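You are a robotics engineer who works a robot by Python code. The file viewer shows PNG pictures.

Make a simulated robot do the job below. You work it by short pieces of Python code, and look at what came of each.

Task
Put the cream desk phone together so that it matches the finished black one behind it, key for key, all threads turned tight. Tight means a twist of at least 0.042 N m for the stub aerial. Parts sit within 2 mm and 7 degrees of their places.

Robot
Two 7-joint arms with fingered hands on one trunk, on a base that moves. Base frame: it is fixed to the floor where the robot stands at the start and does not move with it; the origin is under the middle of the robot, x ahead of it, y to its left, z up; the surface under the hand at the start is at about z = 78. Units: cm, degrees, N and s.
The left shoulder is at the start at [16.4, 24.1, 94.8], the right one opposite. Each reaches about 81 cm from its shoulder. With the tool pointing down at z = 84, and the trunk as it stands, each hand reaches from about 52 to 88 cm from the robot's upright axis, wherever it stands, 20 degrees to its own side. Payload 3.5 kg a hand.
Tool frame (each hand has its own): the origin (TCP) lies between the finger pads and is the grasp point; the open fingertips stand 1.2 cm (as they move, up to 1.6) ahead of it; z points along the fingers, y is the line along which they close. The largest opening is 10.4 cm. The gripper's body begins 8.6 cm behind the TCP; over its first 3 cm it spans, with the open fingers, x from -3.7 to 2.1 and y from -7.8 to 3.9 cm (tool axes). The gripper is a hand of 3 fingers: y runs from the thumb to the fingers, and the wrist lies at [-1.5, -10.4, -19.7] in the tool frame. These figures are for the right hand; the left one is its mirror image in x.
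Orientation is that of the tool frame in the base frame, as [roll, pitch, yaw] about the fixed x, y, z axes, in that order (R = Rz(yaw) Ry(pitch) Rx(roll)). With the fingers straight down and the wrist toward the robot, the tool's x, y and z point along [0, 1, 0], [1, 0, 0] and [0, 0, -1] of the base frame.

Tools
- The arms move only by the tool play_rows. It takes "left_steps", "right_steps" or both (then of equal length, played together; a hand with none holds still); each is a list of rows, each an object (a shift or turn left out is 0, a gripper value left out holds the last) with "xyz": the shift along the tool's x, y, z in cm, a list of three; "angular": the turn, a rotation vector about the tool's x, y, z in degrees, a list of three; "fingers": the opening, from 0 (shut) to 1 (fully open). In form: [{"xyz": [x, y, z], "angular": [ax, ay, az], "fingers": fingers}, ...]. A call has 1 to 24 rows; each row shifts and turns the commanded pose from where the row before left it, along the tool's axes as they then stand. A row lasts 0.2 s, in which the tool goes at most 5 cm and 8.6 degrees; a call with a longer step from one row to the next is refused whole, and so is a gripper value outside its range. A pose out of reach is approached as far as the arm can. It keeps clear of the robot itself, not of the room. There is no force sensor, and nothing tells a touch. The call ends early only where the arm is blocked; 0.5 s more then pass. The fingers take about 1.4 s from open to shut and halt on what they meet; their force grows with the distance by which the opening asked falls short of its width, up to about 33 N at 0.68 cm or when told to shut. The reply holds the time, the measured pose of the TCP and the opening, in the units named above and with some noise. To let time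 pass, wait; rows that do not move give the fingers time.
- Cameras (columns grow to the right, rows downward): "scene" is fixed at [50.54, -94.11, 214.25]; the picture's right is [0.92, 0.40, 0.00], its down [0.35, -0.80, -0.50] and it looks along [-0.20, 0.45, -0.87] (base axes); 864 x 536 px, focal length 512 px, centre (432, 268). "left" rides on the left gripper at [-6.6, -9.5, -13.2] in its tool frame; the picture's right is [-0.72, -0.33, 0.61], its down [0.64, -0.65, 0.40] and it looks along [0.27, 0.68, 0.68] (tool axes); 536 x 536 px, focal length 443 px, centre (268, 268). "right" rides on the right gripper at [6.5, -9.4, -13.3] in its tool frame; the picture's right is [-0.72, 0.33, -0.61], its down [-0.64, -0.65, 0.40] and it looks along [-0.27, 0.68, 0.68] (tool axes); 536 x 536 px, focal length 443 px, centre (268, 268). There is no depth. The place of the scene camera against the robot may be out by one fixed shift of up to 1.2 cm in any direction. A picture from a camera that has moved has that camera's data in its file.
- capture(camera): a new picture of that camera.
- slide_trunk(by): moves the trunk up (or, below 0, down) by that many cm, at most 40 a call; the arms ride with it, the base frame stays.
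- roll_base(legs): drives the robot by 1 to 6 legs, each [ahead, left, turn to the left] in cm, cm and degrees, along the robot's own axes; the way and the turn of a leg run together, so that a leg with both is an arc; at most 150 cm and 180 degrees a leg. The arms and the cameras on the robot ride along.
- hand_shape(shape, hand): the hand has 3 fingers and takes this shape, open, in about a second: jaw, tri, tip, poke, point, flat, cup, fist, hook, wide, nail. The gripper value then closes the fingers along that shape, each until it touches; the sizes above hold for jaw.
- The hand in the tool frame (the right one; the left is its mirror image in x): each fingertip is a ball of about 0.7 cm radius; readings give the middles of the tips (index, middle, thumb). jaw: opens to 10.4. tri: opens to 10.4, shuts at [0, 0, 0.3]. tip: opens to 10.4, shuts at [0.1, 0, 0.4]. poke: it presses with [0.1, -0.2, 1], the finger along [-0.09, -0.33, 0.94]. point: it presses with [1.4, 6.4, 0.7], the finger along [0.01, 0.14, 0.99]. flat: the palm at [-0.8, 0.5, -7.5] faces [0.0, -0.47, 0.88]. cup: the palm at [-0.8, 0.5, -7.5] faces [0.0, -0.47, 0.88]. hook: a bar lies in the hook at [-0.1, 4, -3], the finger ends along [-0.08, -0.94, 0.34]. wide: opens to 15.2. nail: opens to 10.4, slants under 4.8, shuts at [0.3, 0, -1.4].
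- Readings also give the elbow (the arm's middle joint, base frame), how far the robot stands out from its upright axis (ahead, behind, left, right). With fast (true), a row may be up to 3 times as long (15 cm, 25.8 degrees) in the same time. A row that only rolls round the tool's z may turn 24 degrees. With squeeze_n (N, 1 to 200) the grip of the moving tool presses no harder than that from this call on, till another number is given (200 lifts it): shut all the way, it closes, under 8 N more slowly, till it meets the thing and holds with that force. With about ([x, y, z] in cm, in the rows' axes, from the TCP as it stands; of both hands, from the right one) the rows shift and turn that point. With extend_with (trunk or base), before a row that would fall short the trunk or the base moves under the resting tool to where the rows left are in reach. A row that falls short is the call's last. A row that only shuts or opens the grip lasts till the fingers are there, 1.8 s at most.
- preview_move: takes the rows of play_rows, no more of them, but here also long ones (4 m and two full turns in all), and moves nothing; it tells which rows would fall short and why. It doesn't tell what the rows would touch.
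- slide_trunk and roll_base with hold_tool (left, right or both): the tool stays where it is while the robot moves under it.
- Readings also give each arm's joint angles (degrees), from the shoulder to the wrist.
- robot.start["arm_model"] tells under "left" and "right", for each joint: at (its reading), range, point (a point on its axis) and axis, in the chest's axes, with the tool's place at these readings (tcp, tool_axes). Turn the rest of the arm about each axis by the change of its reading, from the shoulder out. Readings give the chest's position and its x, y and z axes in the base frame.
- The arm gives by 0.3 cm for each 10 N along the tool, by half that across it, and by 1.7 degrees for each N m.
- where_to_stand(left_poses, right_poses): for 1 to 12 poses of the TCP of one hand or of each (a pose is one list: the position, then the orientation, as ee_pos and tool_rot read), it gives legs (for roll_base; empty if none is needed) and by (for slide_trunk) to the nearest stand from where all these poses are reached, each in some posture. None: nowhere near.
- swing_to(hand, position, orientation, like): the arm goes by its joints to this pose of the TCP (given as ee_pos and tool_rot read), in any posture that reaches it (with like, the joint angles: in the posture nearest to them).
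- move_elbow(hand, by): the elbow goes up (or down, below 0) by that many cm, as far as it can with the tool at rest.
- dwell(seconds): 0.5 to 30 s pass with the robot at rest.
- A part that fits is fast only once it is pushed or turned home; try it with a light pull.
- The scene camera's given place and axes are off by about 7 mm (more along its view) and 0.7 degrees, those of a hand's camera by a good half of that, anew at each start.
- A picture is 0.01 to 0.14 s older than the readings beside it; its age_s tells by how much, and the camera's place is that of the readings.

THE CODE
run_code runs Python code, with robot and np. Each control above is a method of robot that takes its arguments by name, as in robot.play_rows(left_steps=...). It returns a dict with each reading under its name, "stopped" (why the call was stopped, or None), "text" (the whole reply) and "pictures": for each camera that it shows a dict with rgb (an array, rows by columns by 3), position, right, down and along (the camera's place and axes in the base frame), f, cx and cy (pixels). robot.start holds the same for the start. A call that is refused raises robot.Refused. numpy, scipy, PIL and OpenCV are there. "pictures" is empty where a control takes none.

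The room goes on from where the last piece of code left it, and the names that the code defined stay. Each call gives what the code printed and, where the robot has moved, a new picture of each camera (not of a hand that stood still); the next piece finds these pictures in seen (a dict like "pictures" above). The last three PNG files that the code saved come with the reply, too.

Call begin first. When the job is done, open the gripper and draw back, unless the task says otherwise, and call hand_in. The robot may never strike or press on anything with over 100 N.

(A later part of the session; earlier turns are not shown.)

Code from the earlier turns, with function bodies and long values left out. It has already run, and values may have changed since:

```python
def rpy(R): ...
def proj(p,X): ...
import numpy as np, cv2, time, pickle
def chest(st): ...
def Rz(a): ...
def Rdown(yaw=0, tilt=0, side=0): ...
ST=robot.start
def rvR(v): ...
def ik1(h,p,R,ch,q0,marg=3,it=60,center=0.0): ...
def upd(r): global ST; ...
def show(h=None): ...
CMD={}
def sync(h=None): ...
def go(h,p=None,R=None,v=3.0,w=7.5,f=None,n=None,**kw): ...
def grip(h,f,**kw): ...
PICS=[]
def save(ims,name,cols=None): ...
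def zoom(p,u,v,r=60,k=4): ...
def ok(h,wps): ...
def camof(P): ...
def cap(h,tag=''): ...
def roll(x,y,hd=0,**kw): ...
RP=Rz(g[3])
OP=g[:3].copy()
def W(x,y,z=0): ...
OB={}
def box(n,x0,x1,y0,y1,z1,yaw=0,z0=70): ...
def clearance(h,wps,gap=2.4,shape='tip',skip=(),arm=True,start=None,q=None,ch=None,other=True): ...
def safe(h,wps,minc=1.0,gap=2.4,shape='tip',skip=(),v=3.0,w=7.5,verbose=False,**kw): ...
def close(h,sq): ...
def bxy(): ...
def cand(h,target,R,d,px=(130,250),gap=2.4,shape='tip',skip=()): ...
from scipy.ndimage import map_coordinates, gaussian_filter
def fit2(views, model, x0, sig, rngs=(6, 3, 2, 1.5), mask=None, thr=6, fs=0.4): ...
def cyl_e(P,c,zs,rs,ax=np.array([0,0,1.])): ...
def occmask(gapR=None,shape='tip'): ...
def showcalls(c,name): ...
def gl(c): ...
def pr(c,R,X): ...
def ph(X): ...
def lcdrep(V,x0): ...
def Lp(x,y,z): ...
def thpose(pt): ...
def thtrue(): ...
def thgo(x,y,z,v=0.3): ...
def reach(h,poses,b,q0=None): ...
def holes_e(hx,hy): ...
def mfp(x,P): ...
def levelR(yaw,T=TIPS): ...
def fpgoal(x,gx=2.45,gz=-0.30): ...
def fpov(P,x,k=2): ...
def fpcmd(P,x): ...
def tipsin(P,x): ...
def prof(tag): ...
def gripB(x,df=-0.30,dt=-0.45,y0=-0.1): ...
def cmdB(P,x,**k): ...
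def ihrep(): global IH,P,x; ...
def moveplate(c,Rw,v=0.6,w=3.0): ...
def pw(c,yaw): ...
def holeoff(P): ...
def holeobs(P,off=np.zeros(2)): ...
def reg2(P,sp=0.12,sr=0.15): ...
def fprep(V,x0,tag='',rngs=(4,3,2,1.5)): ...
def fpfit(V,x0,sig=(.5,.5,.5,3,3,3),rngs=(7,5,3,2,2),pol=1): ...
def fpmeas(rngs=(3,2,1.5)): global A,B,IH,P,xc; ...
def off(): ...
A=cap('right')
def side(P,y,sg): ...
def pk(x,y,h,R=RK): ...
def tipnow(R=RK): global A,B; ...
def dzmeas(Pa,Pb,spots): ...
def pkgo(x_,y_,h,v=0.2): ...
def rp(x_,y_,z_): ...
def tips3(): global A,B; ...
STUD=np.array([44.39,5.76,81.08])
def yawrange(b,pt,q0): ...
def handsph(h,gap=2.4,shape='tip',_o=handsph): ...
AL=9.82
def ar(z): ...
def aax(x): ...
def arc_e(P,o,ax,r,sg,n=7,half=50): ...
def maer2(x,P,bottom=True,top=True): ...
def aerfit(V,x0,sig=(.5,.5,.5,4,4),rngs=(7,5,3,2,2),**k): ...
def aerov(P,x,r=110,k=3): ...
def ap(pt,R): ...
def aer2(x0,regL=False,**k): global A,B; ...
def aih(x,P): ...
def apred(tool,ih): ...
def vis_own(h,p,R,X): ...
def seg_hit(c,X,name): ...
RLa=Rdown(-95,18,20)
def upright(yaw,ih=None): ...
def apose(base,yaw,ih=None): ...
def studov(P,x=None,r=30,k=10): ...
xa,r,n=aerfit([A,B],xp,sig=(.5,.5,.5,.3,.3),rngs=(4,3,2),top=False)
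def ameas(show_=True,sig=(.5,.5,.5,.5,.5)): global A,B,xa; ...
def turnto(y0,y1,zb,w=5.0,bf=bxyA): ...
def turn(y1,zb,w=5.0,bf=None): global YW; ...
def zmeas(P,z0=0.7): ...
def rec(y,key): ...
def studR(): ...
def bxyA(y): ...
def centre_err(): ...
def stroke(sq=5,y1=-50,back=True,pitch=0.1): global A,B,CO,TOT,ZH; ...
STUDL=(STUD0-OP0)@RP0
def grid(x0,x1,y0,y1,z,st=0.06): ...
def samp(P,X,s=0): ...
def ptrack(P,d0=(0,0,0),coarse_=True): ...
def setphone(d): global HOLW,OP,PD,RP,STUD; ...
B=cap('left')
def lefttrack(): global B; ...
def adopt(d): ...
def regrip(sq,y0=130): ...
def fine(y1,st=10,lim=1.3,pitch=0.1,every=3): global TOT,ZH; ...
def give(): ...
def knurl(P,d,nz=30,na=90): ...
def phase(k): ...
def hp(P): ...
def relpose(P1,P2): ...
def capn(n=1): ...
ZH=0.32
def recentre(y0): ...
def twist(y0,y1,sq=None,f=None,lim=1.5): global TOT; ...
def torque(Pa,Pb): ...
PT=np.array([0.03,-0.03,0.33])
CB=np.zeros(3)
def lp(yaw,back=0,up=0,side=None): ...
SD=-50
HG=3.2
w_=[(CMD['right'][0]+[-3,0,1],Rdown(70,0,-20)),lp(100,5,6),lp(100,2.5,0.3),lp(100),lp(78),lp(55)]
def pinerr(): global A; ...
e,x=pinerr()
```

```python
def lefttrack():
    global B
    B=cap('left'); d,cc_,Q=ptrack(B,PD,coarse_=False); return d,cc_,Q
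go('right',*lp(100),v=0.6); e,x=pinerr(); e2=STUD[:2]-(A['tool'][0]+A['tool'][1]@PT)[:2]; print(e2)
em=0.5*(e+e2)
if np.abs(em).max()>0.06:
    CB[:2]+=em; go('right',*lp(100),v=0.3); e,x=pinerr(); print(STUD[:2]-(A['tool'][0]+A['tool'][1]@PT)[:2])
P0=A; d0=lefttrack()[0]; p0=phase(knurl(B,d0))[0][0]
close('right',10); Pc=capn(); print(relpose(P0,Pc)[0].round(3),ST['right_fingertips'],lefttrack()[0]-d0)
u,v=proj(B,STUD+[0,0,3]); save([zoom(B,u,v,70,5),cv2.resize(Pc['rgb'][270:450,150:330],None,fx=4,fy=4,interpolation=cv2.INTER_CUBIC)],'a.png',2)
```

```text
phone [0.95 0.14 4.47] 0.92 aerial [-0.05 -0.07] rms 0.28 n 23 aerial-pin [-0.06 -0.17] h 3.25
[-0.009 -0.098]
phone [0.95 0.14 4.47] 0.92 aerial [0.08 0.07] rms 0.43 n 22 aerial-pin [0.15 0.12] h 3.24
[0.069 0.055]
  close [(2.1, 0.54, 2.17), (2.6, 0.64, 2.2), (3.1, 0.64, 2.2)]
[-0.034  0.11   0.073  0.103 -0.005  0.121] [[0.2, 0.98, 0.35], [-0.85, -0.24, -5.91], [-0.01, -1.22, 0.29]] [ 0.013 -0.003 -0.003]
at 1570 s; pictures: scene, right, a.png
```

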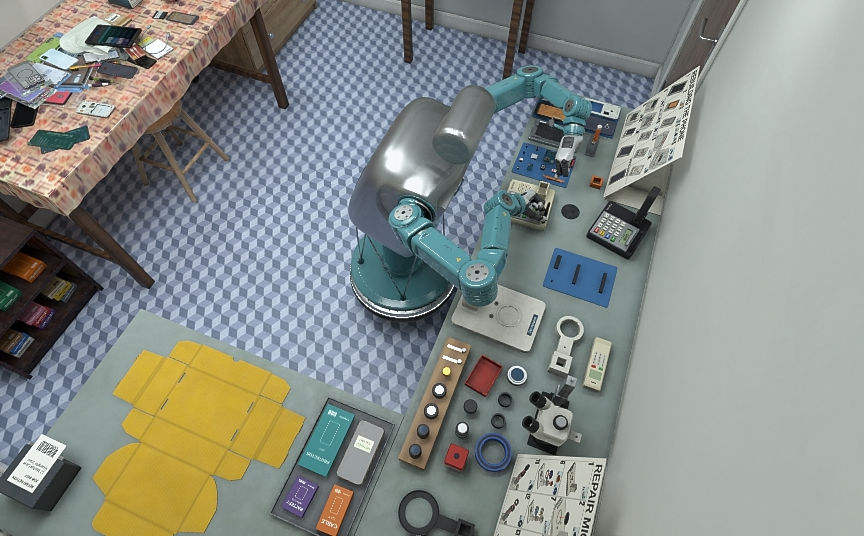

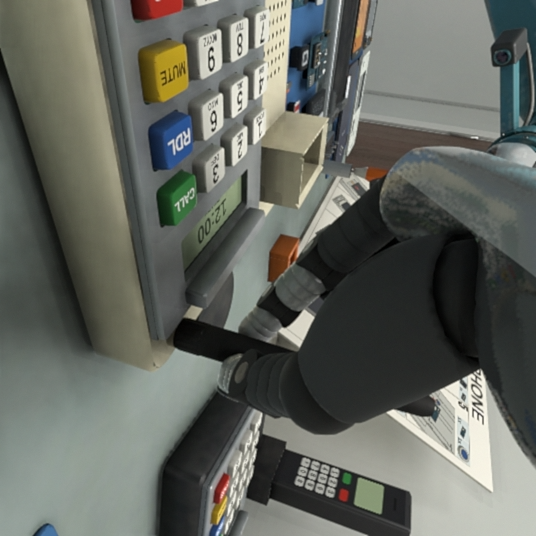

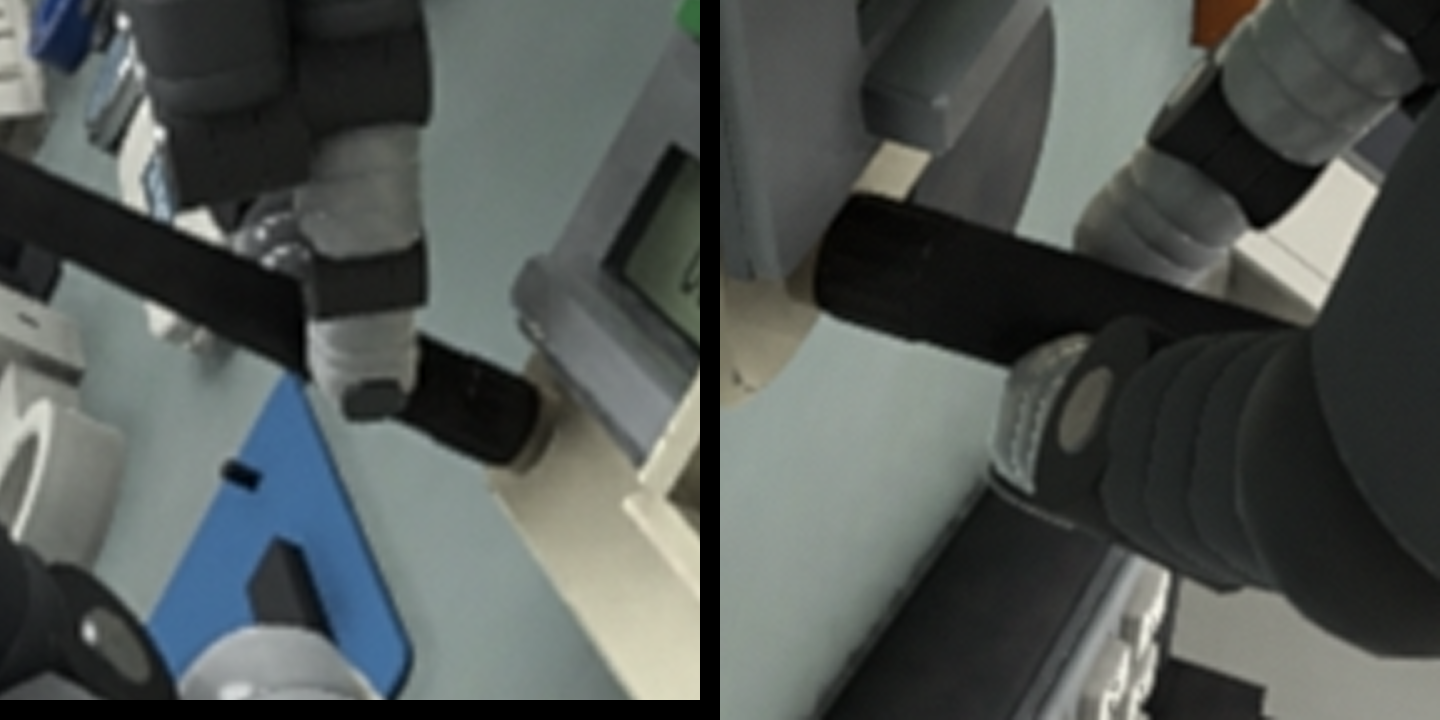

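```python
def depth(c,dr):
    t=np.full(len(dr),150.); nm=np.full(len(dr),'none',dtype=object)
    for k,(o,h,Rb) in OB.items():
        if k=='aer': continue
        a=(c-o)@Rb; d=dr@Rb; d=np.where(np.abs(d)<1e-9,1e-9,d); t1=(-h-a)/d;t2=(h-a)/d; tn=np.minimum(t1,t2).max(1); tf_=np.maximum(t1,t2).min(1); m=(tn<tf_)&(tn>0)&(tn<t); t[m]=tn[m]; nm[m]=k
    return t,nm
def relpose(P1,P2,phone=True):
    c,R=camof(P1); c=np.array(c);R=np.array(R); I1,I2=hp(P1),hp(P2); gy,gx=np.gradient(I1); m=np.hypot(gx,gy)>0.01
    m[:8]=m[-8:]=False;m[:,:8]=m[:,-8:]=False
    hm=np.zeros((536,536),np.uint8); cv2.fillPoly(hm,[np.array([(150,300),(225,265),(290,190),(385,130),(440,130),(440,0),(536,0),(536,520),(480,440),(400,470),(300,480),(190,445),(150,410)])],1); m&=hm==0
    v,u=np.nonzero(m); dr=np.c_[(u+.5-268)/443,(v+.5-268)/443,np.ones(len(u))]@R.T; t,nm=depth(c,dr); X=c+t[:,None]*dr
    k=np.ones(len(u),bool) if phone else ~np.isin(nm,['phone','cradle','fplate','ridge','keys'])
    X=X[k];u=u[k];v=v[k]; tp=P1['tool'][0]
    def uv(a): dR=rvR(np.radians(a[3:])); return pr(tp+dR@(c-tp)+a[:3],dR@R,X)
    a=np.zeros(6); i1=I1[v,u]; G_=np.c_[gx[v,u],gy[v,u]]; J=np.stack([((uv(np.eye(6)[j]*0.01)-uv(np.zeros(6)))*G_).sum(1)/0.01 for j in range(6)],1)
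    for it in range(25):
        q=uv(a); r=map_coordinates(I2,[q[:,1]-.5,q[:,0]-.5],order=1)-i1; s=1.48*np.median(np.abs(r)); w=1/(1+(r/(3*s))**2)
        a-=np.linalg.solve(J.T@(J*w[:,None]),J.T@(w*r))
    return a,len(X)
print('closing',relpose(P0,Pc)[0].round(3),relpose(P0,Pc,False)[0].round(3))
for y in(95,90,85,80,75,70,65,60):
    go('right',*lp(y),w=2.5); d,cc_,Q=lefttrack(); print('yaw',y,'phone',(d-d0).round(2),'rib %.1f'%((phase(knurl(B,d))[0][0]-p0+12.85)%25.7-12.85),ST['right_fingertips'])
    if abs(d[2]-d0[2])>1.2: print('PHONE TURNS'); break
Pa=capn(); da=lefttrack()[0]; grip('right',0.26); Pb=capn(); db=lefttrack()[0]
print('phone at release',(db-da).round(3),'rib %.1f'%((phase(knurl(B,db))[0][0]-p0+12.85)%25.7-12.85))
for ph_ in(True,False): a,n=relpose(Pa,Pb,ph_); print(a.round(3),n,'twist %.3f'%(-a[5]/1.7))
print('r',(STUD[:2]+(db-PD)[:2]-Pa['tool'][0][:2]).round(2))
```

```text
closing [-0.035  0.108  0.07   0.107  0.021  0.109] [-0.034  0.101  0.072  0.108  0.026  0.119]
yaw 95 phone [ 0.02 -0.03 -0.05] rib 0.4 [[0.2, 0.98, 0.35], [-0.85, -0.24, -5.91], [-0.01, -1.22, 0.29]]
yaw 90 phone [ 0.01 -0.04 -0.05] rib -0.8 [[0.19, 0.87, 0.45], [-0.85, -0.24, -5.91], [-0.01, -1.22, 0.29]]
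yaw 85 phone [ 0.01 -0.04 -0.12] rib -0.6 [[0.17, 0.97, 0.43], [-0.85, -0.24, -5.91], [-0.01, -1.22, 0.29]]
yaw 80 phone [ 0.03 -0.07 -0.23] rib -1.1 [[0.17, 0.97, 0.43], [-0.85, -0.24, -5.91], [-0.01, -1.22, 0.29]]
yaw 75 phone [ 0.05 -0.07 -0.43] rib 0.8 [[0.17, 0.97, 0.43], [-0.85, -0.24, -5.91], [0.02, -1.35, 0.27]]
yaw 70 phone [ 0.05 -0.08 -0.52] rib 0.0 [[0.17, 0.97, 0.43], [-0.85, -0.24, -5.91], [0.02, -1.35, 0.27]]
yaw 65 phone [ 0.04 -0.13 -0.6 ] rib -0.5 [[0.06, 0.82, 0.34], [-0.85, -0.24, -5.91], [-0.1, -1.27, 0.27]]
yaw 60 phone [ 0.08 -0.1  -0.57] rib 1.4 [[0.19, 0.78, 0.42], [-0.85, -0.24, -5.91], [0.11, -1.24, 0.19]]
phone at release [-0.018  0.007 -0.007] rib 0.6
[ 0.091 -0.084 -0.058 -0.031 -0.023 -0.019] 85600 twist 0.011
[ 0.091 -0.084 -0.056 -0.033 -0.017 -0.016] 24936 twist 0.010
r [ 0.31 -0.3 ]
at 1578 s; pictures: scene, right
```

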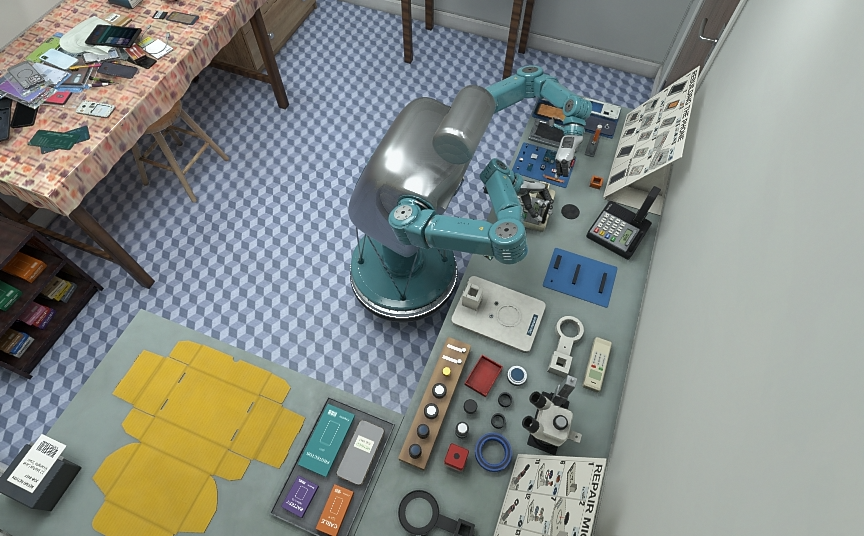

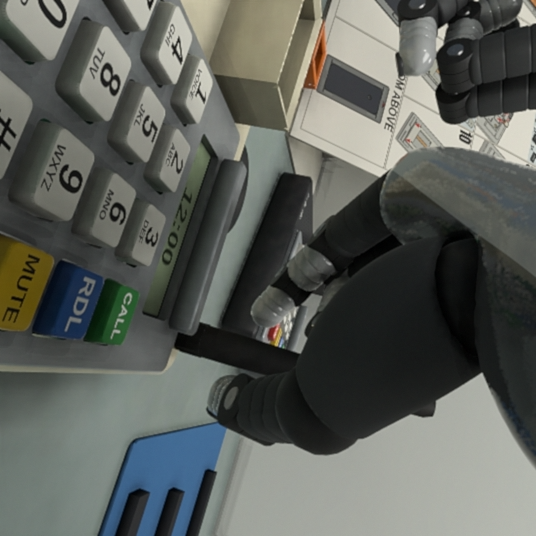

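```python
setphone(db); STUD[:]=W(*STUDL)
go('right',*lp(100),w=6); e,x=pinerr(); e2=STUD[:2]-(A['tool'][0]+A['tool'][1]@PT)[:2]; em=0.5*(e+e2); print(e2)
if np.abs(em).max()>0.1:
    CB[:2]+=0.7*em; go('right',*lp(100),v=0.3); e,x=pinerr()
def quick(y1,sq,w=8,poses=None):
    d0=lefttrack()[0]; p0=phase(knurl(B,d0))[0][0]; P0=capn()
    close('right',sq); Pc=cap('right'); print('closing',relpose(P0,Pc)[0].round(3))
    go('right',*lp(y1),w=w); t0=ST['t']; L_=[]
    for k in range(4):
        P=cap('right'); L_.append(P); upd(robot.dwell(seconds=0.5))
    print(ST['right_fingertips'])
    da=lefttrack()[0]; grip('right',0.26); Pb=capn(); db=lefttrack()[0]
    for P in L_: a,n=relpose(P,Pb,False); print('t+%.1f'%(P['st']['t']-t0),a.round(3),'twist %.3f'%(-a[5]/1.7))
    print('phone',(da-d0).round(2),(db-d0).round(2),'rib %.1f'%((phase(knurl(B,db))[0][0]-p0+12.85)%25.7-12.85),phase(knurl(B,db))[0]); setphone(db); STUD[:]=W(*STUDL)
quick(68,12)
```

```text
phone [1.   0.06 3.85] 0.92 aerial [-0.04  0.01] rms 0.25 n 21 aerial-pin [-0.02 -0.08] h 3.18
[ 0.022 -0.094]
  close [(2.2, 1.08, 2.21), (2.7, 1.14, 2.28)]
closing [ 0.011 -0.027  0.005  0.018 -0.004 -0.015]
[[0.06, 1.03, 0.32], [-0.77, -0.19, -5.74], [-0.13, -1.14, 0.39]]
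t+0.0 [-0.007 -0.033  0.014 -0.075 -0.034 -0.003] twist 0.002
t+0.5 [ 0.003 -0.019 -0.034 -0.092  0.046 -0.095] twist 0.056
t+1.0 [ 0.018 -0.027 -0.014 -0.051  0.015 -0.12 ] twist 0.070
t+1.5 [ 0.022 -0.023 -0.019 -0.033  0.022 -0.121] twist 0.071
phone [ 0.01 -0.    0.03] [ 0.   -0.    0.02] rib 0.9 (-0.6, 18.3)
at 1589 s; pictures: scene, right
```

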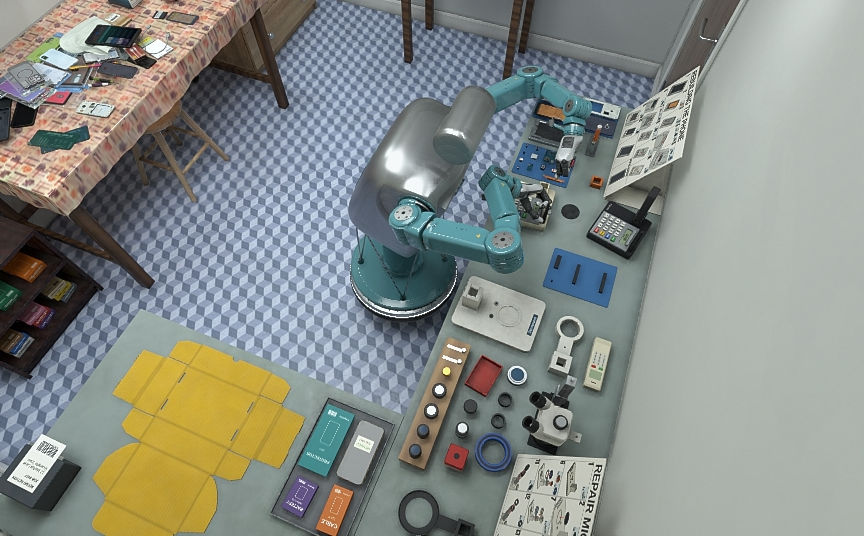

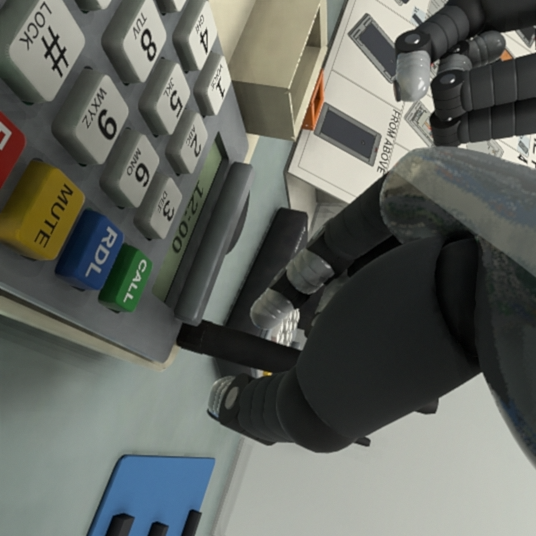

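```python
OB['aer']=(STUD+[0,0,5.1],np.array([0.6,0.6,5.1]),np.eye(3))
go('right',*lp(68,2.8,0.5),v=0.8)
safe('right',[lp(68,5,6),([38,-2,97],Rdown(30,0,-10)),([42,-12,100],Rdown(0,0,0))],gap=2.6,verbose=True)
sync()
d,cc_,Q=lefttrack(); setphone(d); STUD[:]=W(*STUDL); print(d,cc_,OP,rpy(RP),zmeas(Q,0.32))
x,r,n=fit2([Q],lambda x,P:[cyl_e(P,x[:3],np.linspace(1.5,9.3,14),ar(np.linspace(1.5,9.3,14)))+(1,),arc_e(P,x[:3]+[0,0,AL],np.array([0,0,1.]),0.31,-1,7,40)+(1,)],np.r_[STUD[:2],STUD[2]+0.3],(.02,.02,.5),rngs=(5,3,2)); print('top z',x[2]+AL-STUD[2],r,n)
u,v=proj(Q,STUD+[0,0,5]); save([zoom(B,u,v,110,4),studov(Q)],'a.png',2)
save([cv2.resize(PICS[i]['rgb'],None,fx=1.4,fy=1.4) for i in(36,37,38,35)],'b.png',2)
```

```text
clear [(2.29, 'aer', 10), (2.99, 'ridge', 10), (3.65, 'keys', 0), (3.79, 'fplate', 10)]
Traceback (most recent call last):
  File "code210", line 3, in <module>
    safe('right',[lp(68,5,6),([38,-2,97],Rdown(30,0,-10)),([42,-12,100],Rdown(0,0,0))],gap=2.6,verbose=True)
    ~~~~^^^^^^^^^^^^^^^^^^^^^^^^^^^^^^^^^^^^^^^^^^^^^^^^^^^^^^^^^^^^^^^^^^^^^^^^^^^^^^^^^^^^^^^^^^^^^^^^^^^^
RuntimeError: right hand would fall short: row 2, 3, 4, 5, 6 (row 2: the arm would meet the robot's body; short by 2.2 cm and 9.0 degrees; another posture of the arm reaches the last pose; with extend_with the robot looks for a place from which the rows are in reach)
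right fingertips at the last pose, as now bent (base frame): [[44.1, -11.9, 99.6], [41.6, -12.8, 104.7], [39.8, -11.9, 99.7]]
at 1591 s; pictures: scene, right
```

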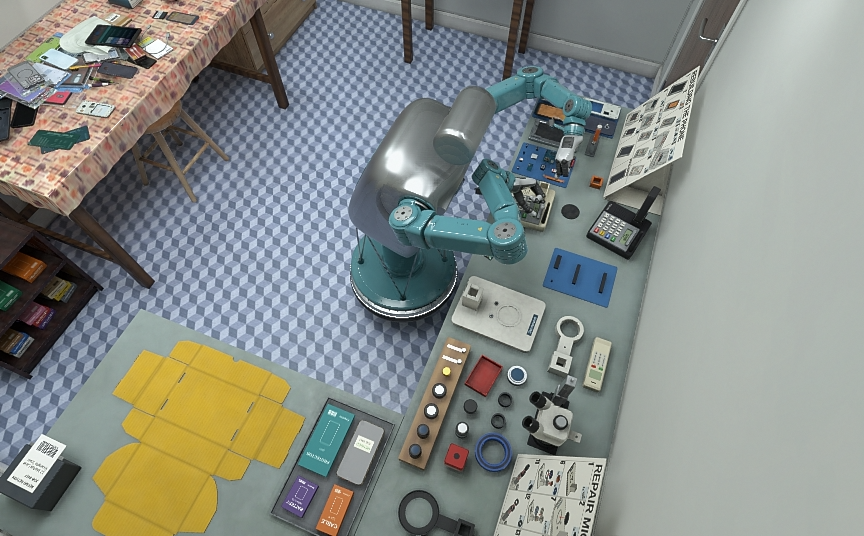

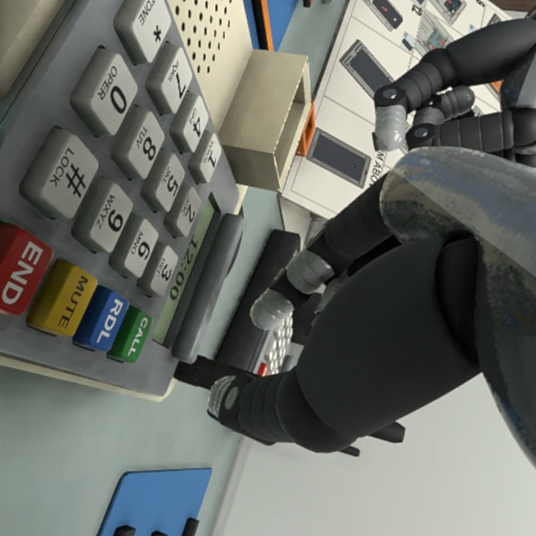

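```python
c=CMD['right'][0]
safe('right',[(c+[-1.0,0,4],Rdown(72,0,-35)),(c+[-1.5,-1,10],Rdown(70,0,-15)),([44,-3,97],Rdown(45,0,0)),([48,-12,100],Rdown(0,0,0))],gap=2.6,verbose=True)
sync()
d,cc_,Q=lefttrack(); setphone(d); STUD[:]=W(*STUDL); print(d,cc_,OP,rpy(RP),zmeas(Q,0.32))
x,r,n=fit2([Q],lambda x,P:[cyl_e(P,x[:3],np.linspace(1.5,9.3,14),ar(np.linspace(1.5,9.3,14)))+(1,),arc_e(P,x[:3]+[0,0,AL],np.array([0,0,1.]),0.31,-1,7,40)+(1,)],np.r_[STUD[:2],STUD[2]+0.3],(.02,.02,.5),rngs=(5,3,2)); print('top z',x[2]+AL-STUD[2],r,n)
u,v=proj(Q,STUD+[0,0,5]); save([zoom(B,u,v,110,4),studov(Q)],'a.png',2)
save([cv2.resize(PICS[i]['rgb'],None,fx=1.4,fy=1.4) for i in(36,37,38,35)],'b.png',2)
```

```text
clear [(2.09, 'aer', 10), (2.92, 'ridge', 10), (3.67, 'keys', 0), (3.72, 'fplate', 10)]
[ 0.972 -0.014  3.777] 0.9866498649296983 [36.531  9.097 81.082] [0.    0.    3.415] (0.325, -0.02, 27)
top z 10.193460087289978 0.18058285721692008 31
at 1594 s; pictures: scene, right, a.png, b.png
```

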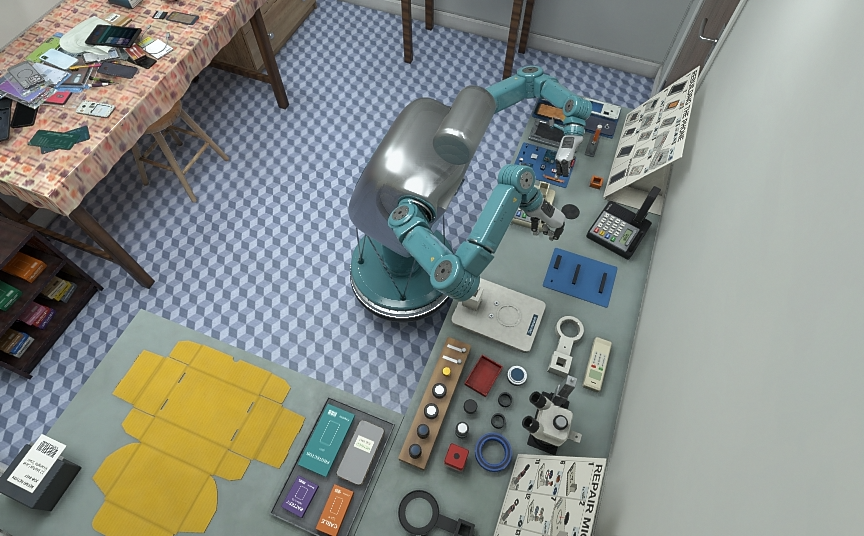

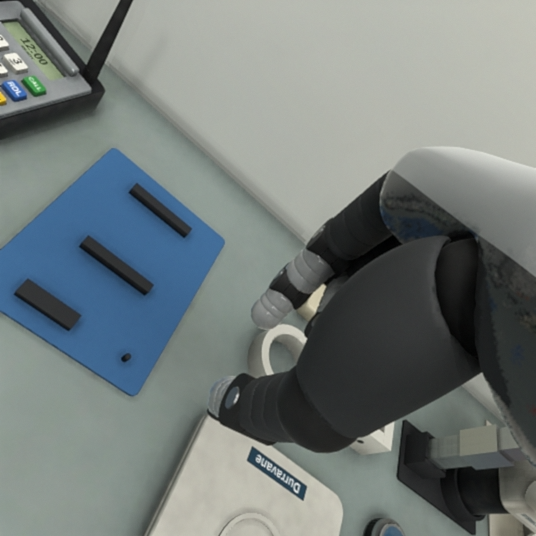

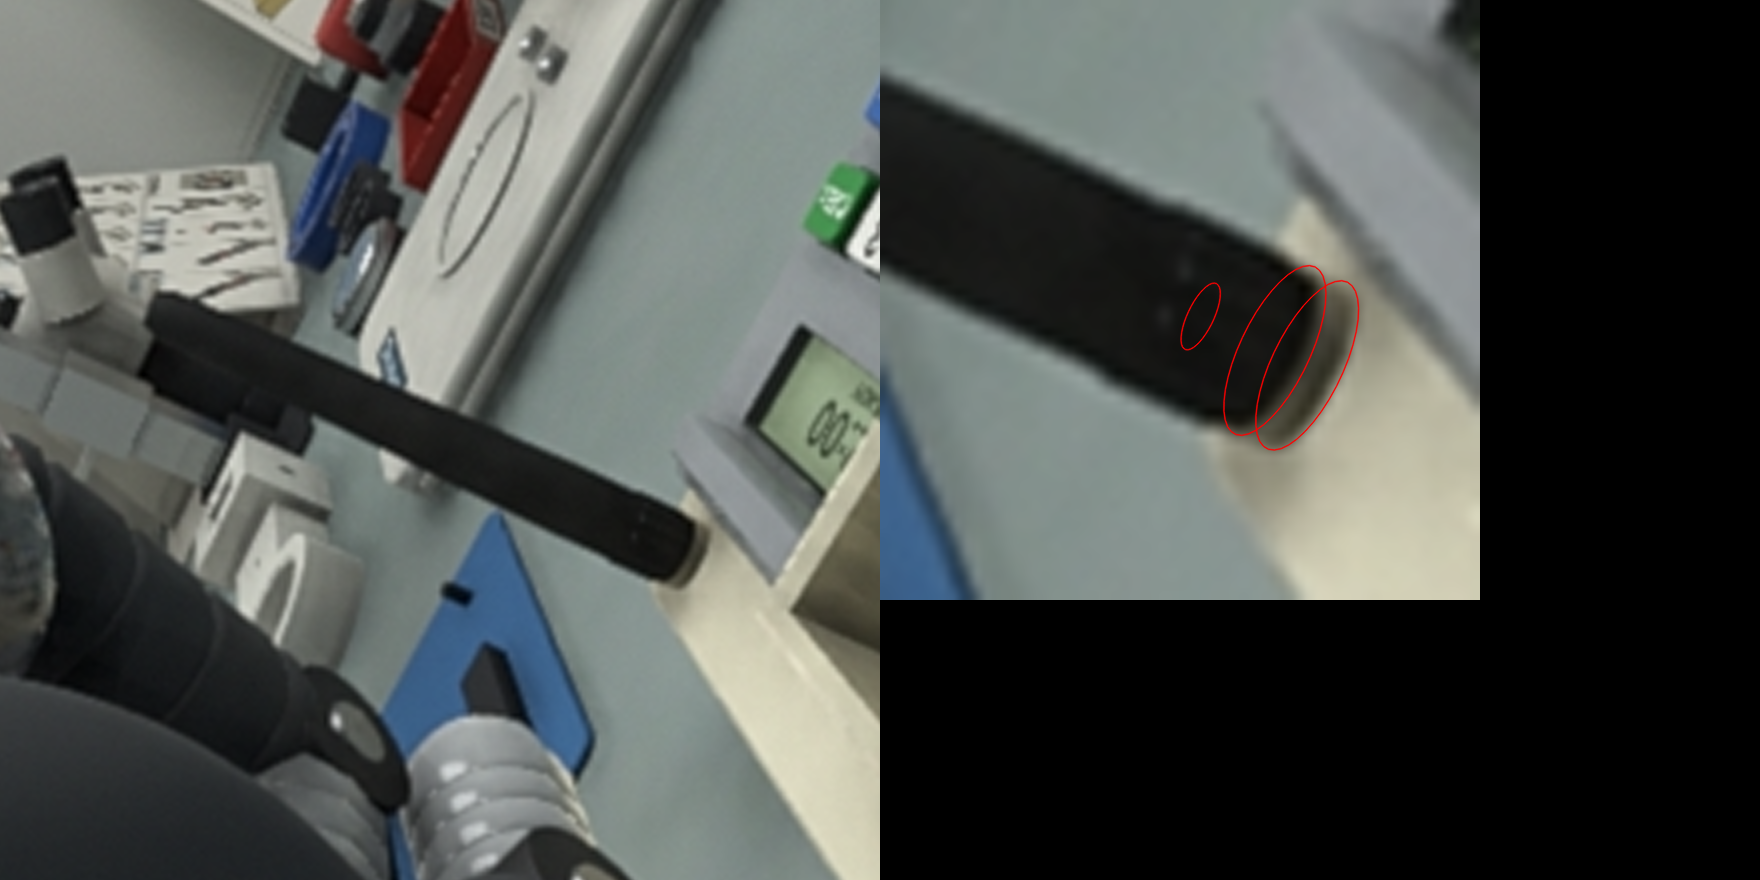

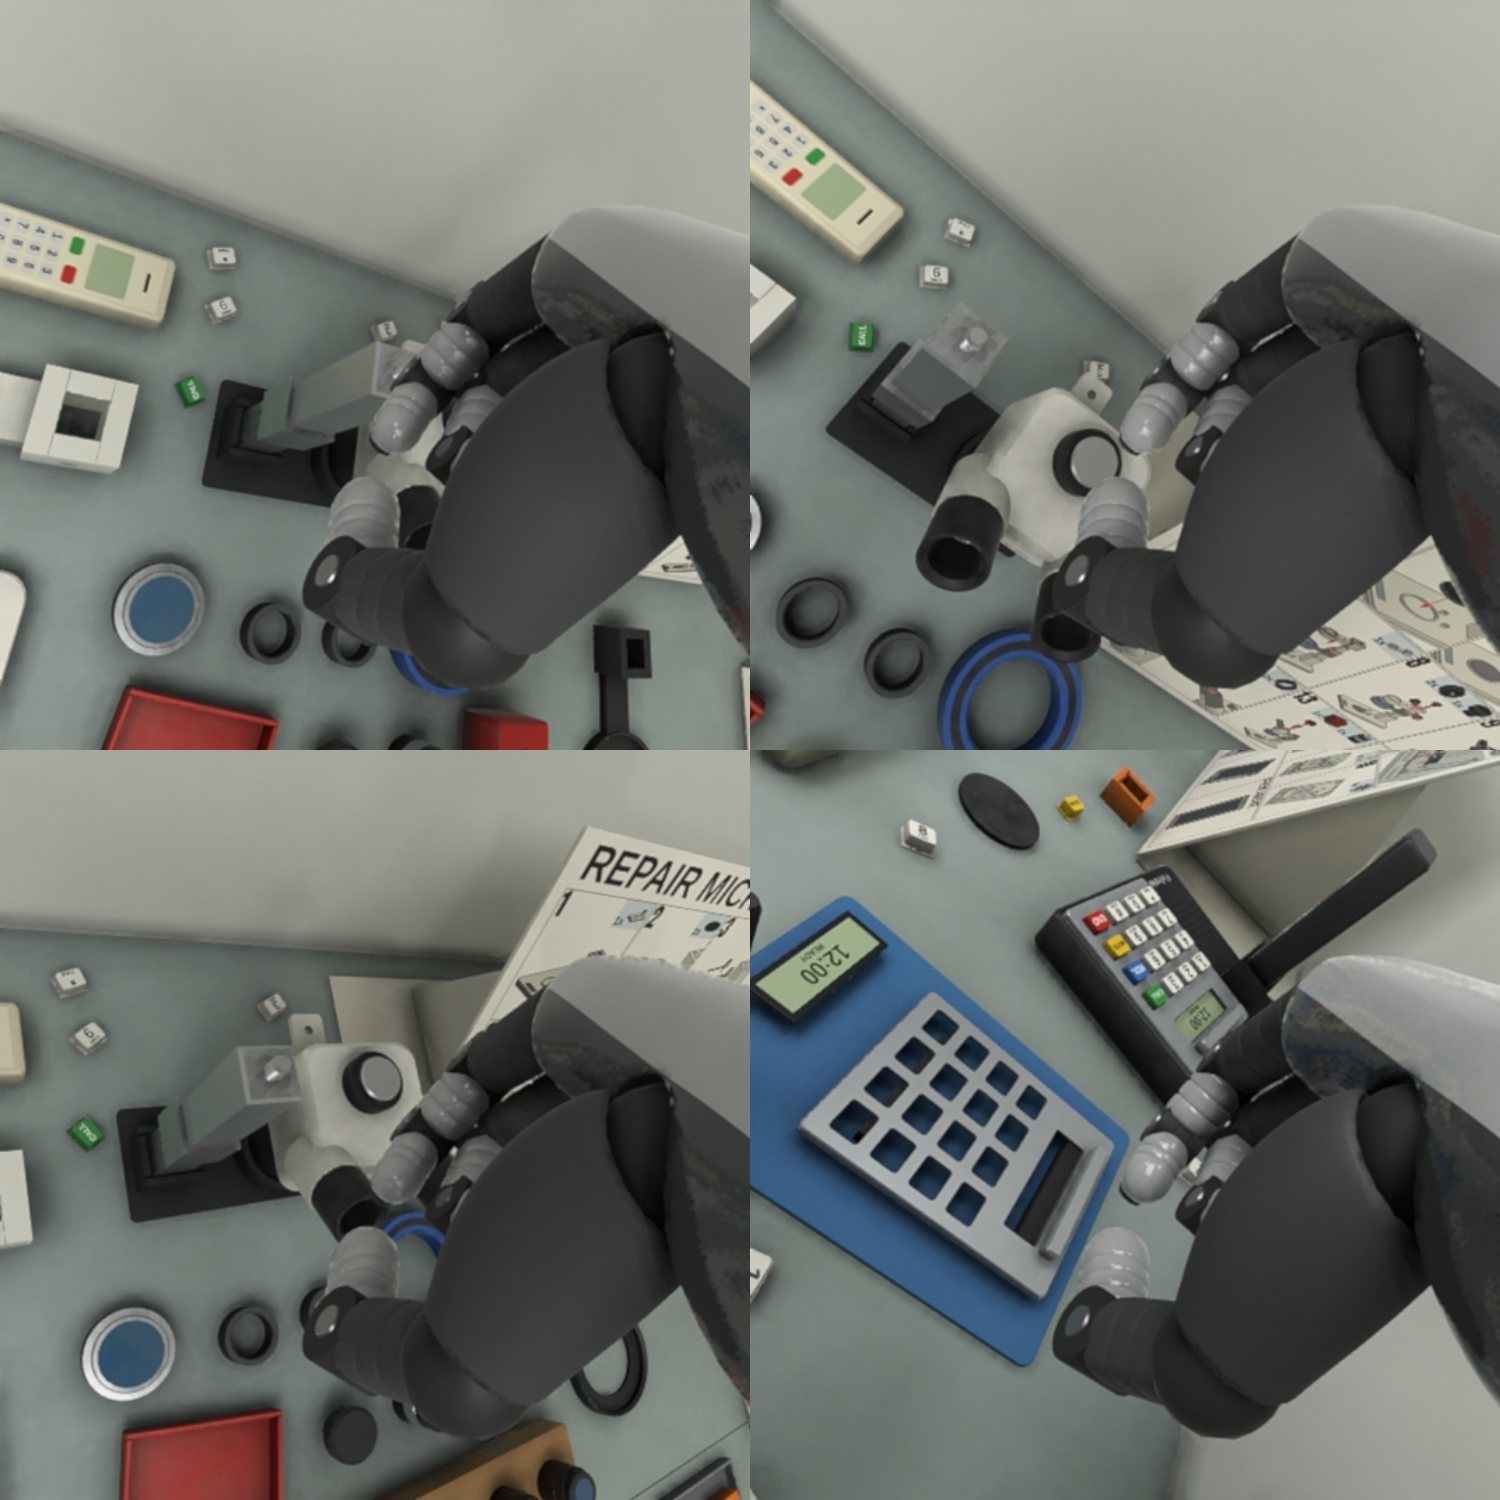

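```python
CR=W(5.99,7.835,0); PY=rpy(RP)[2]; print(CR,PY)
ch0=chest(ST); bnow=np.array(ST['robot x, y, heading'][:2]); qh=np.array(ST['right_joint angles'])
def study(b,poses,gap=4.6,shape='jaw',skip=()):
    o=np.r_[np.array(b)-bnow,0]; chb=(ch0[0]+o,ch0[1]); q=qh.copy(); out=[]
    for p,R in poses:
        e,q=ik1('right',np.array(p,float),R,chb,q,marg=4,it=200); out.append(round(float(np.max(e)),1))
    cl=clearance('right',[poses[-1]],start=poses[-1],gap=gap,shape=shape,skip=skip,q=q,ch=chb,other=False)
    return out,np.round(q).astype(int).tolist(),cl[:3]
for s in(0,12,25,40):
    for b in[(-21,12),(-15,20),(-25,20),(-12,28),(-20,30)]:
        R=Rdown(90+PY,0,s-90); p=CR+[0,0,8.5]
        print(s,b,*study(b,[(p+[0,-5,8],Rdown(50,0,(s-90)/2)),(p+[0,0,4],R),(p,R)],skip=('cradle',)))
print()
for s in(0,8,12,16):
    for b in[(-1,-18),(0,-12),(1,-24)]:
        R=Rdown(1.7,0,s); p=np.array([73.55,-33.3,79.7])
        print(s,b,*study(b,[(p+[-10,5,15],R),(p+[0,0,6],R),(p,R)],gap=6,skip=('handset','table')))
```

```text
[42.044 17.275 81.082] 3.414612577225383
0 (-21, 12) [0.0, 0.0, 0.0] [124, 23, -108, 123, -10, -60, 20] [(1.38, 'phone', 37), (1.77, 'fplate', 37), (2.38, 'table', 37)]
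0 (-15, 20) [0.0, 1.8, 1.5] [112, 41, -98, 140, -12, -59, 6] [(1.38, 'phone', 37), (1.77, 'fplate', 37), (2.38, 'table', 37)]
0 (-25, 20) [0.0, 0.0, 0.0] [113, 41, -96, 122, -11, -42, 8] [(1.38, 'phone', 37), (1.77, 'fplate', 37), (2.38, 'table', 37)]
0 (-12, 28) [0.0, 6.4, 6.1] [84, 63, -71, 140, -9, -30, -7] [(1.38, 'phone', 37), (1.77, 'fplate', 37), (2.38, 'table', 37)]
0 (-20, 30) [0.0, 0.0, 0.0] [101, 65, -85, 137, -9, -32, 1] [(1.38, 'phone', 37), (1.77, 'fplate', 37), (2.38, 'table', 37)]
12 (-21, 12) [0.0, 0.0, 0.0] [123, 25, -99, 122, 10, -55, 11] [(4.18, 'phone', 37), (4.26, 'fplate', 37), (4.65, 'keys', 37)]
12 (-15, 20) [0.0, 0.7, 1.1] [113, 42, -88, 140, 13, -58, -1] [(3.26, 'mblock', 44), (4.18, 'phone', 37), (4.26, 'fplate', 37)]
12 (-25, 20) [0.0, 0.0, 0.0] [115, 41, -91, 121, 15, -41, -3] [(4.18, 'phone', 37), (4.26, 'fplate', 37), (4.65, 'keys', 37)]
12 (-12, 28) [0.0, 5.1, 5.7] [102, 63, -73, 140, 33, -37, -22] [(4.18, 'phone', 37), (4.26, 'fplate', 37), (4.65, 'keys', 37)]
12 (-20, 30) [0.0, 0.0, 0.0] [109, 64, -84, 136, 22, -33, -13] [(4.18, 'phone', 37), (4.26, 'fplate', 37), (4.65, 'keys', 37)]
25 (-21, 12) [0.0, 0.0, 0.0] [123, 25, -91, 117, 33, -52, 1] [(6.45, 'ridge', 0), (6.68, 'aer', 2), (7.08, 'keys', 1)]
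25 (-15, 20) [0.0, 0.0, 0.0] [120, 42, -86, 138, 35, -57, -1] [(6.26, 'mblock', 44), (6.45, 'ridge', 0), (6.68, 'aer', 2)]
25 (-25, 20) [0.0, 0.0, 0.0] [118, 39, -86, 116, 42, -42, -16] [(6.45, 'ridge', 0), (6.68, 'aer', 2), (7.08, 'keys', 1)]
25 (-12, 28) [0.0, 2.4, 3.4] [102, 58, -61, 140, 56, -52, -27] [(4.78, 'mblock', 44), (6.45, 'ridge', 0), (6.68, 'aer', 2)]
25 (-20, 30) [0.0, 0.0, 0.0] [114, 62, -80, 131, 52, -38, -27] [(6.45, 'ridge', 0), (6.68, 'aer', 2), (7.08, 'keys', 1)]
40 (-21, 12) [0.0, 0.0, 0.0] [123, 24, -84, 109, 59, -52, -12] [(6.4, 'ridge', 0), (6.56, 'aer', 2), (7.04, 'fplate', 0)]
40 (-15, 20) [0.0, 0.0, 0.0] [121, 41, -78, 130, 60, -57, -10] [(6.4, 'ridge', 0), (6.56, 'aer', 2), (6.61, 'mblock', 44)]
40 (-25, 20) [0.0, 0.0, 0.0] [119, 36, -80, 107, 69, -48, -30] [(6.4, 'ridge', 0), (6.56, 'aer', 2), (7.04, 'fplate', 0)]
40 (-12, 28) [0.0, 0.0, 0.0] [116, 59, -71, 140, 70, -55, -20] [(6.4, 'ridge', 0), (6.56, 'aer', 2), (7.04, 'fplate', 0)]
40 (-20, 30) [0.0, 0.0, 0.0] [115, 57, -74, 122, 78, -49, -38] [(6.4, 'ridge', 0), (6.56, 'aer', 2), (7.04, 'fplate', 0)]

0 (-1, -18) [0.0, 0.0, 0.0] [118, 30, -87, 80, 64, -71, 52] [(0.14, 'marm', 3), (1.29, 'marmblk', 6), (1.93, 'wall', 36)]
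0 (0, -12) [0.0, 0.0, 0.0] [116, 40, -85, 85, 65, -70, 47] [(0.14, 'marm', 3), (1.29, 'marmblk', 6), (1.93, 'wall', 36)]
0 (1, -24) [0.0, 0.0, 0.0] [120, 24, -90, 82, 63, -74, 61] [(0.14, 'marm', 3), (1.29, 'marmblk', 6), (1.55, 'meye', 64)]
8 (-1, -18) [0.0, 0.0, 0.0] [115, 34, -84, 81, 67, -66, 52] [(0.15, 'marm', 3), (1.28, 'marmblk', 6), (1.93, 'wall', 36)]
8 (0, -12) [0.0, 0.0, 0.0] [114, 43, -82, 85, 69, -65, 46] [(0.15, 'marm', 3), (1.28, 'marmblk', 6), (1.93, 'wall', 36)]
8 (1, -24) [0.0, 0.0, 0.0] [117, 28, -87, 84, 65, -69, 62] [(0.14, 'meye', 65), (0.15, 'marm', 3), (1.28, 'marmblk', 6)]
12 (-1, -18) [0.0, 0.0, 0.0] [114, 35, -82, 81, 69, -64, 52] [(0.15, 'marm', 3), (1.28, 'marmblk', 6), (1.38, 'meye', 65)]
12 (0, -12) [0.0, 0.0, 0.0] [112, 44, -80, 84, 72, -63, 45] [(0.15, 'marm', 3), (1.28, 'marmblk', 6), (1.94, 'wall', 36)]
12 (1, -24) [0.0, 0.0, 0.0] [115, 30, -85, 85, 66, -66, 62] [(-0.59, 'meye', 65), (0.15, 'marm', 3), (1.17, 'post', 67)]
16 (-1, -18) [0.0, 0.0, 0.0] [112, 37, -81, 81, 71, -61, 51] [(0.15, 'marm', 3), (0.89, 'meye', 65), (1.25, 'post', 53)]
16 (0, -12) [0.0, 0.0, 0.0] [111, 45, -79, 84, 75, -61, 45] [(0.15, 'marm', 3), (1.25, 'post', 53), (1.28, 'marmblk', 6)]
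16 (1, -24) [0.0, 0.0, 0.0] [114, 32, -84, 86, 67, -63, 62] [(-1.04, 'meye', 65), (0.15, 'marm', 3), (0.49, 'post', 67)]
at 1594 s; pictures: none, as the robot has not moved
```

```python
safe('left',[(CMD['left'][0]+[0,3,9],RLa),([44,29,102],Rdown(-60,12,5)),(bxy()+[44,26,104],Rdown(-30,10))],verbose=True)
upd(robot.hand_shape(shape='jaw',hand='right')); grip('right',0.2)
safe('right',[([50,-10,104],Rdown(0,0,0))],shape='jaw')
roll(-1,-12); show()
OB.pop('marm'); box('mring',60,68,-29.5,-21.5,81.5); box('mneck',62,66,-33.6,-29,80.5)
H0=np.array([73.55,-32.55,80.6])
for a,d in [((0,-15,0),26),((0,15,0),25),((-45,10,0),25),((-70,20,0),24),((-30,30,0),24),((20,0,-20),25)]:
    p,R,c,az,el,cl=cand('right',H0,Rdown(*a),d,px=(140,240),shape='jaw'); print(a,p.round(1),c.round(1),round(az),round(el),cl[:2],ok('right',[(p+[0,0,5],R),(p,R)])[0])
```

```text
clear [(4.74, 'cradle', 10), (5.54, 'phone', 0), (6.72, 'driver', 34), (7.59, 'table', 42)]
base [-1.5, -11.85, 0.4]
left [42.89, 14.19, 103.98] [169.7, 0.0, 60.2] gap 0.01 q [134.8, 70.4, -46.1, 122.3, 109.8, -95.9, 32.3] elb [25.41, 40.15, 100.46]
right [54.07, -25.74, 103.48] [179.8, -0.3, 90.1] gap 1.89 q [147.0, 35.4, -73.4, 102.1, 89.6, -104.4, 66.5] elb [37.16, -51.05, 109.56]
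(0, -15, 0) [ 69.5 -38.4  89.5] [ 63.7 -32.3 104.7] -2 68 [(4.77, 'post', 29), (6.21, 'carr', 19)] True
(0, 15, 0) [ 66.4 -38.5  85.7] [ 53.8 -32.3  95.9] -1 38 [(1.88, 'marmblk', 0), (4.16, 'post', 28)] True
(-45, 10, 0) [ 64.7 -32.   86.3] [ 60.8 -19.4  97.6] -46 43 [(3.28, 'marmblk', 19), (3.61, 'mring', 0)] True
(-70, 20, 0) [ 65.7 -28.3  84.5] [ 66.9 -13.5  93.6] -71 33 [(1.34, 'mring', 0), (3.15, 'mneck', 0)] True
(-30, 30, 0) [ 64.3 -34.   83.3] [ 54.5 -21.3  89.9] -31 23 [(-0.55, 'marmblk', 0), (0.83, 'mneck', 0)] True
(20, 0, -20) [ 69.4 -37.5  89. ] [ 56.9 -31.1  99.2] -5 48 [(5.73, 'marmblk', 0), (6.5, 'carr', 0)] True
at 1604 s; pictures: scene, right, left
```

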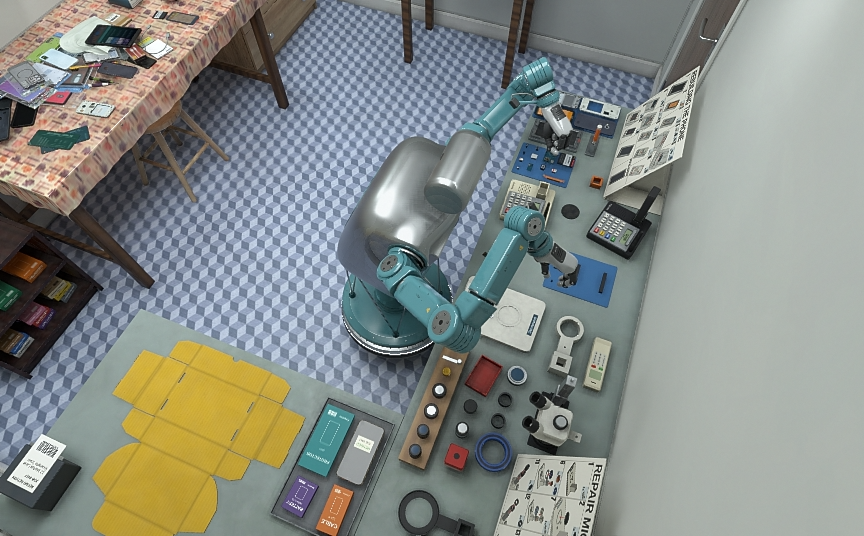

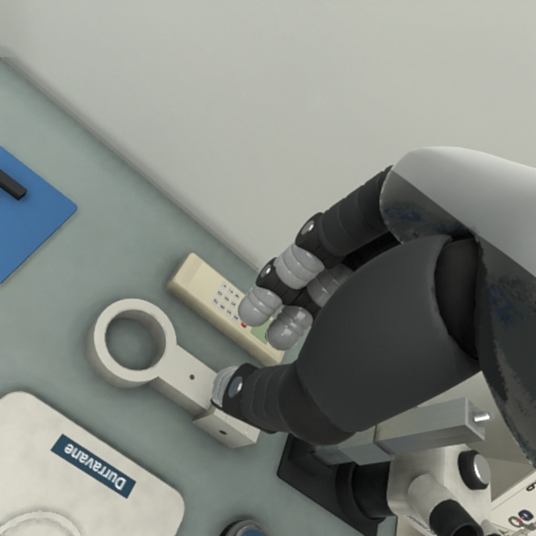

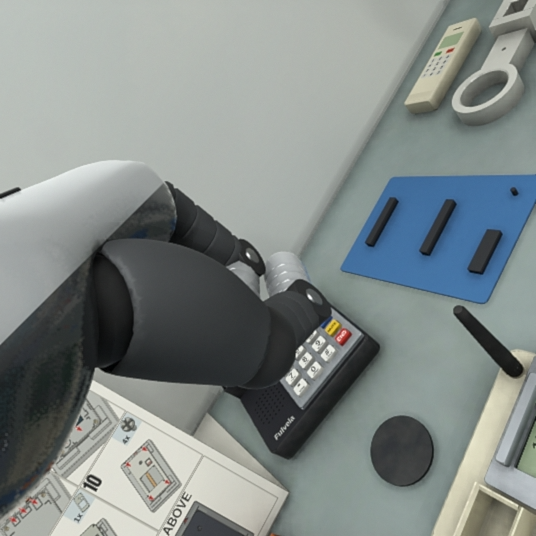

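```python
import inspect
show()
print(OB.keys())
```

```text
left [42.89, 14.19, 103.98] [169.7, 0.0, 60.2] gap 0.01 q [134.8, 70.4, -46.1, 122.3, 109.8, -95.9, 32.3] elb [25.41, 40.15, 100.46]
right [54.07, -25.74, 103.48] [179.8, -0.3, 90.1] gap 1.89 q [147.0, 35.4, -73.4, 102.1, 89.6, -104.4, 66.5] elb [37.16, -51.05, 109.56]
dict_keys(['wall', 'table', 'phone', 'cradle', 'mbase', 'mblock', 'marmblk', 'handset', 'post', 'carr', 'mfoot', 'mfoot2', 'mhead', 'mtab', 'black', 'blackaer', 'blackhs', 'orange', 'driver', 'lens', 'posterR0', 'posterL0', 'posterR1', 'posterL1', 'posterR2', 'posterL2', 'posterR3', 'posterL3', 'posterR4', 'posterL4', 'posterR5', 'posterL5', 'meye', 'pcbx', 'keys', 'lcdblk', 'blk1', 'blk2', 'fplate', 'ridge', 'aer', 'mring', 'mneck'])
at 1604 s; pictures: none, as the robot has not moved
```

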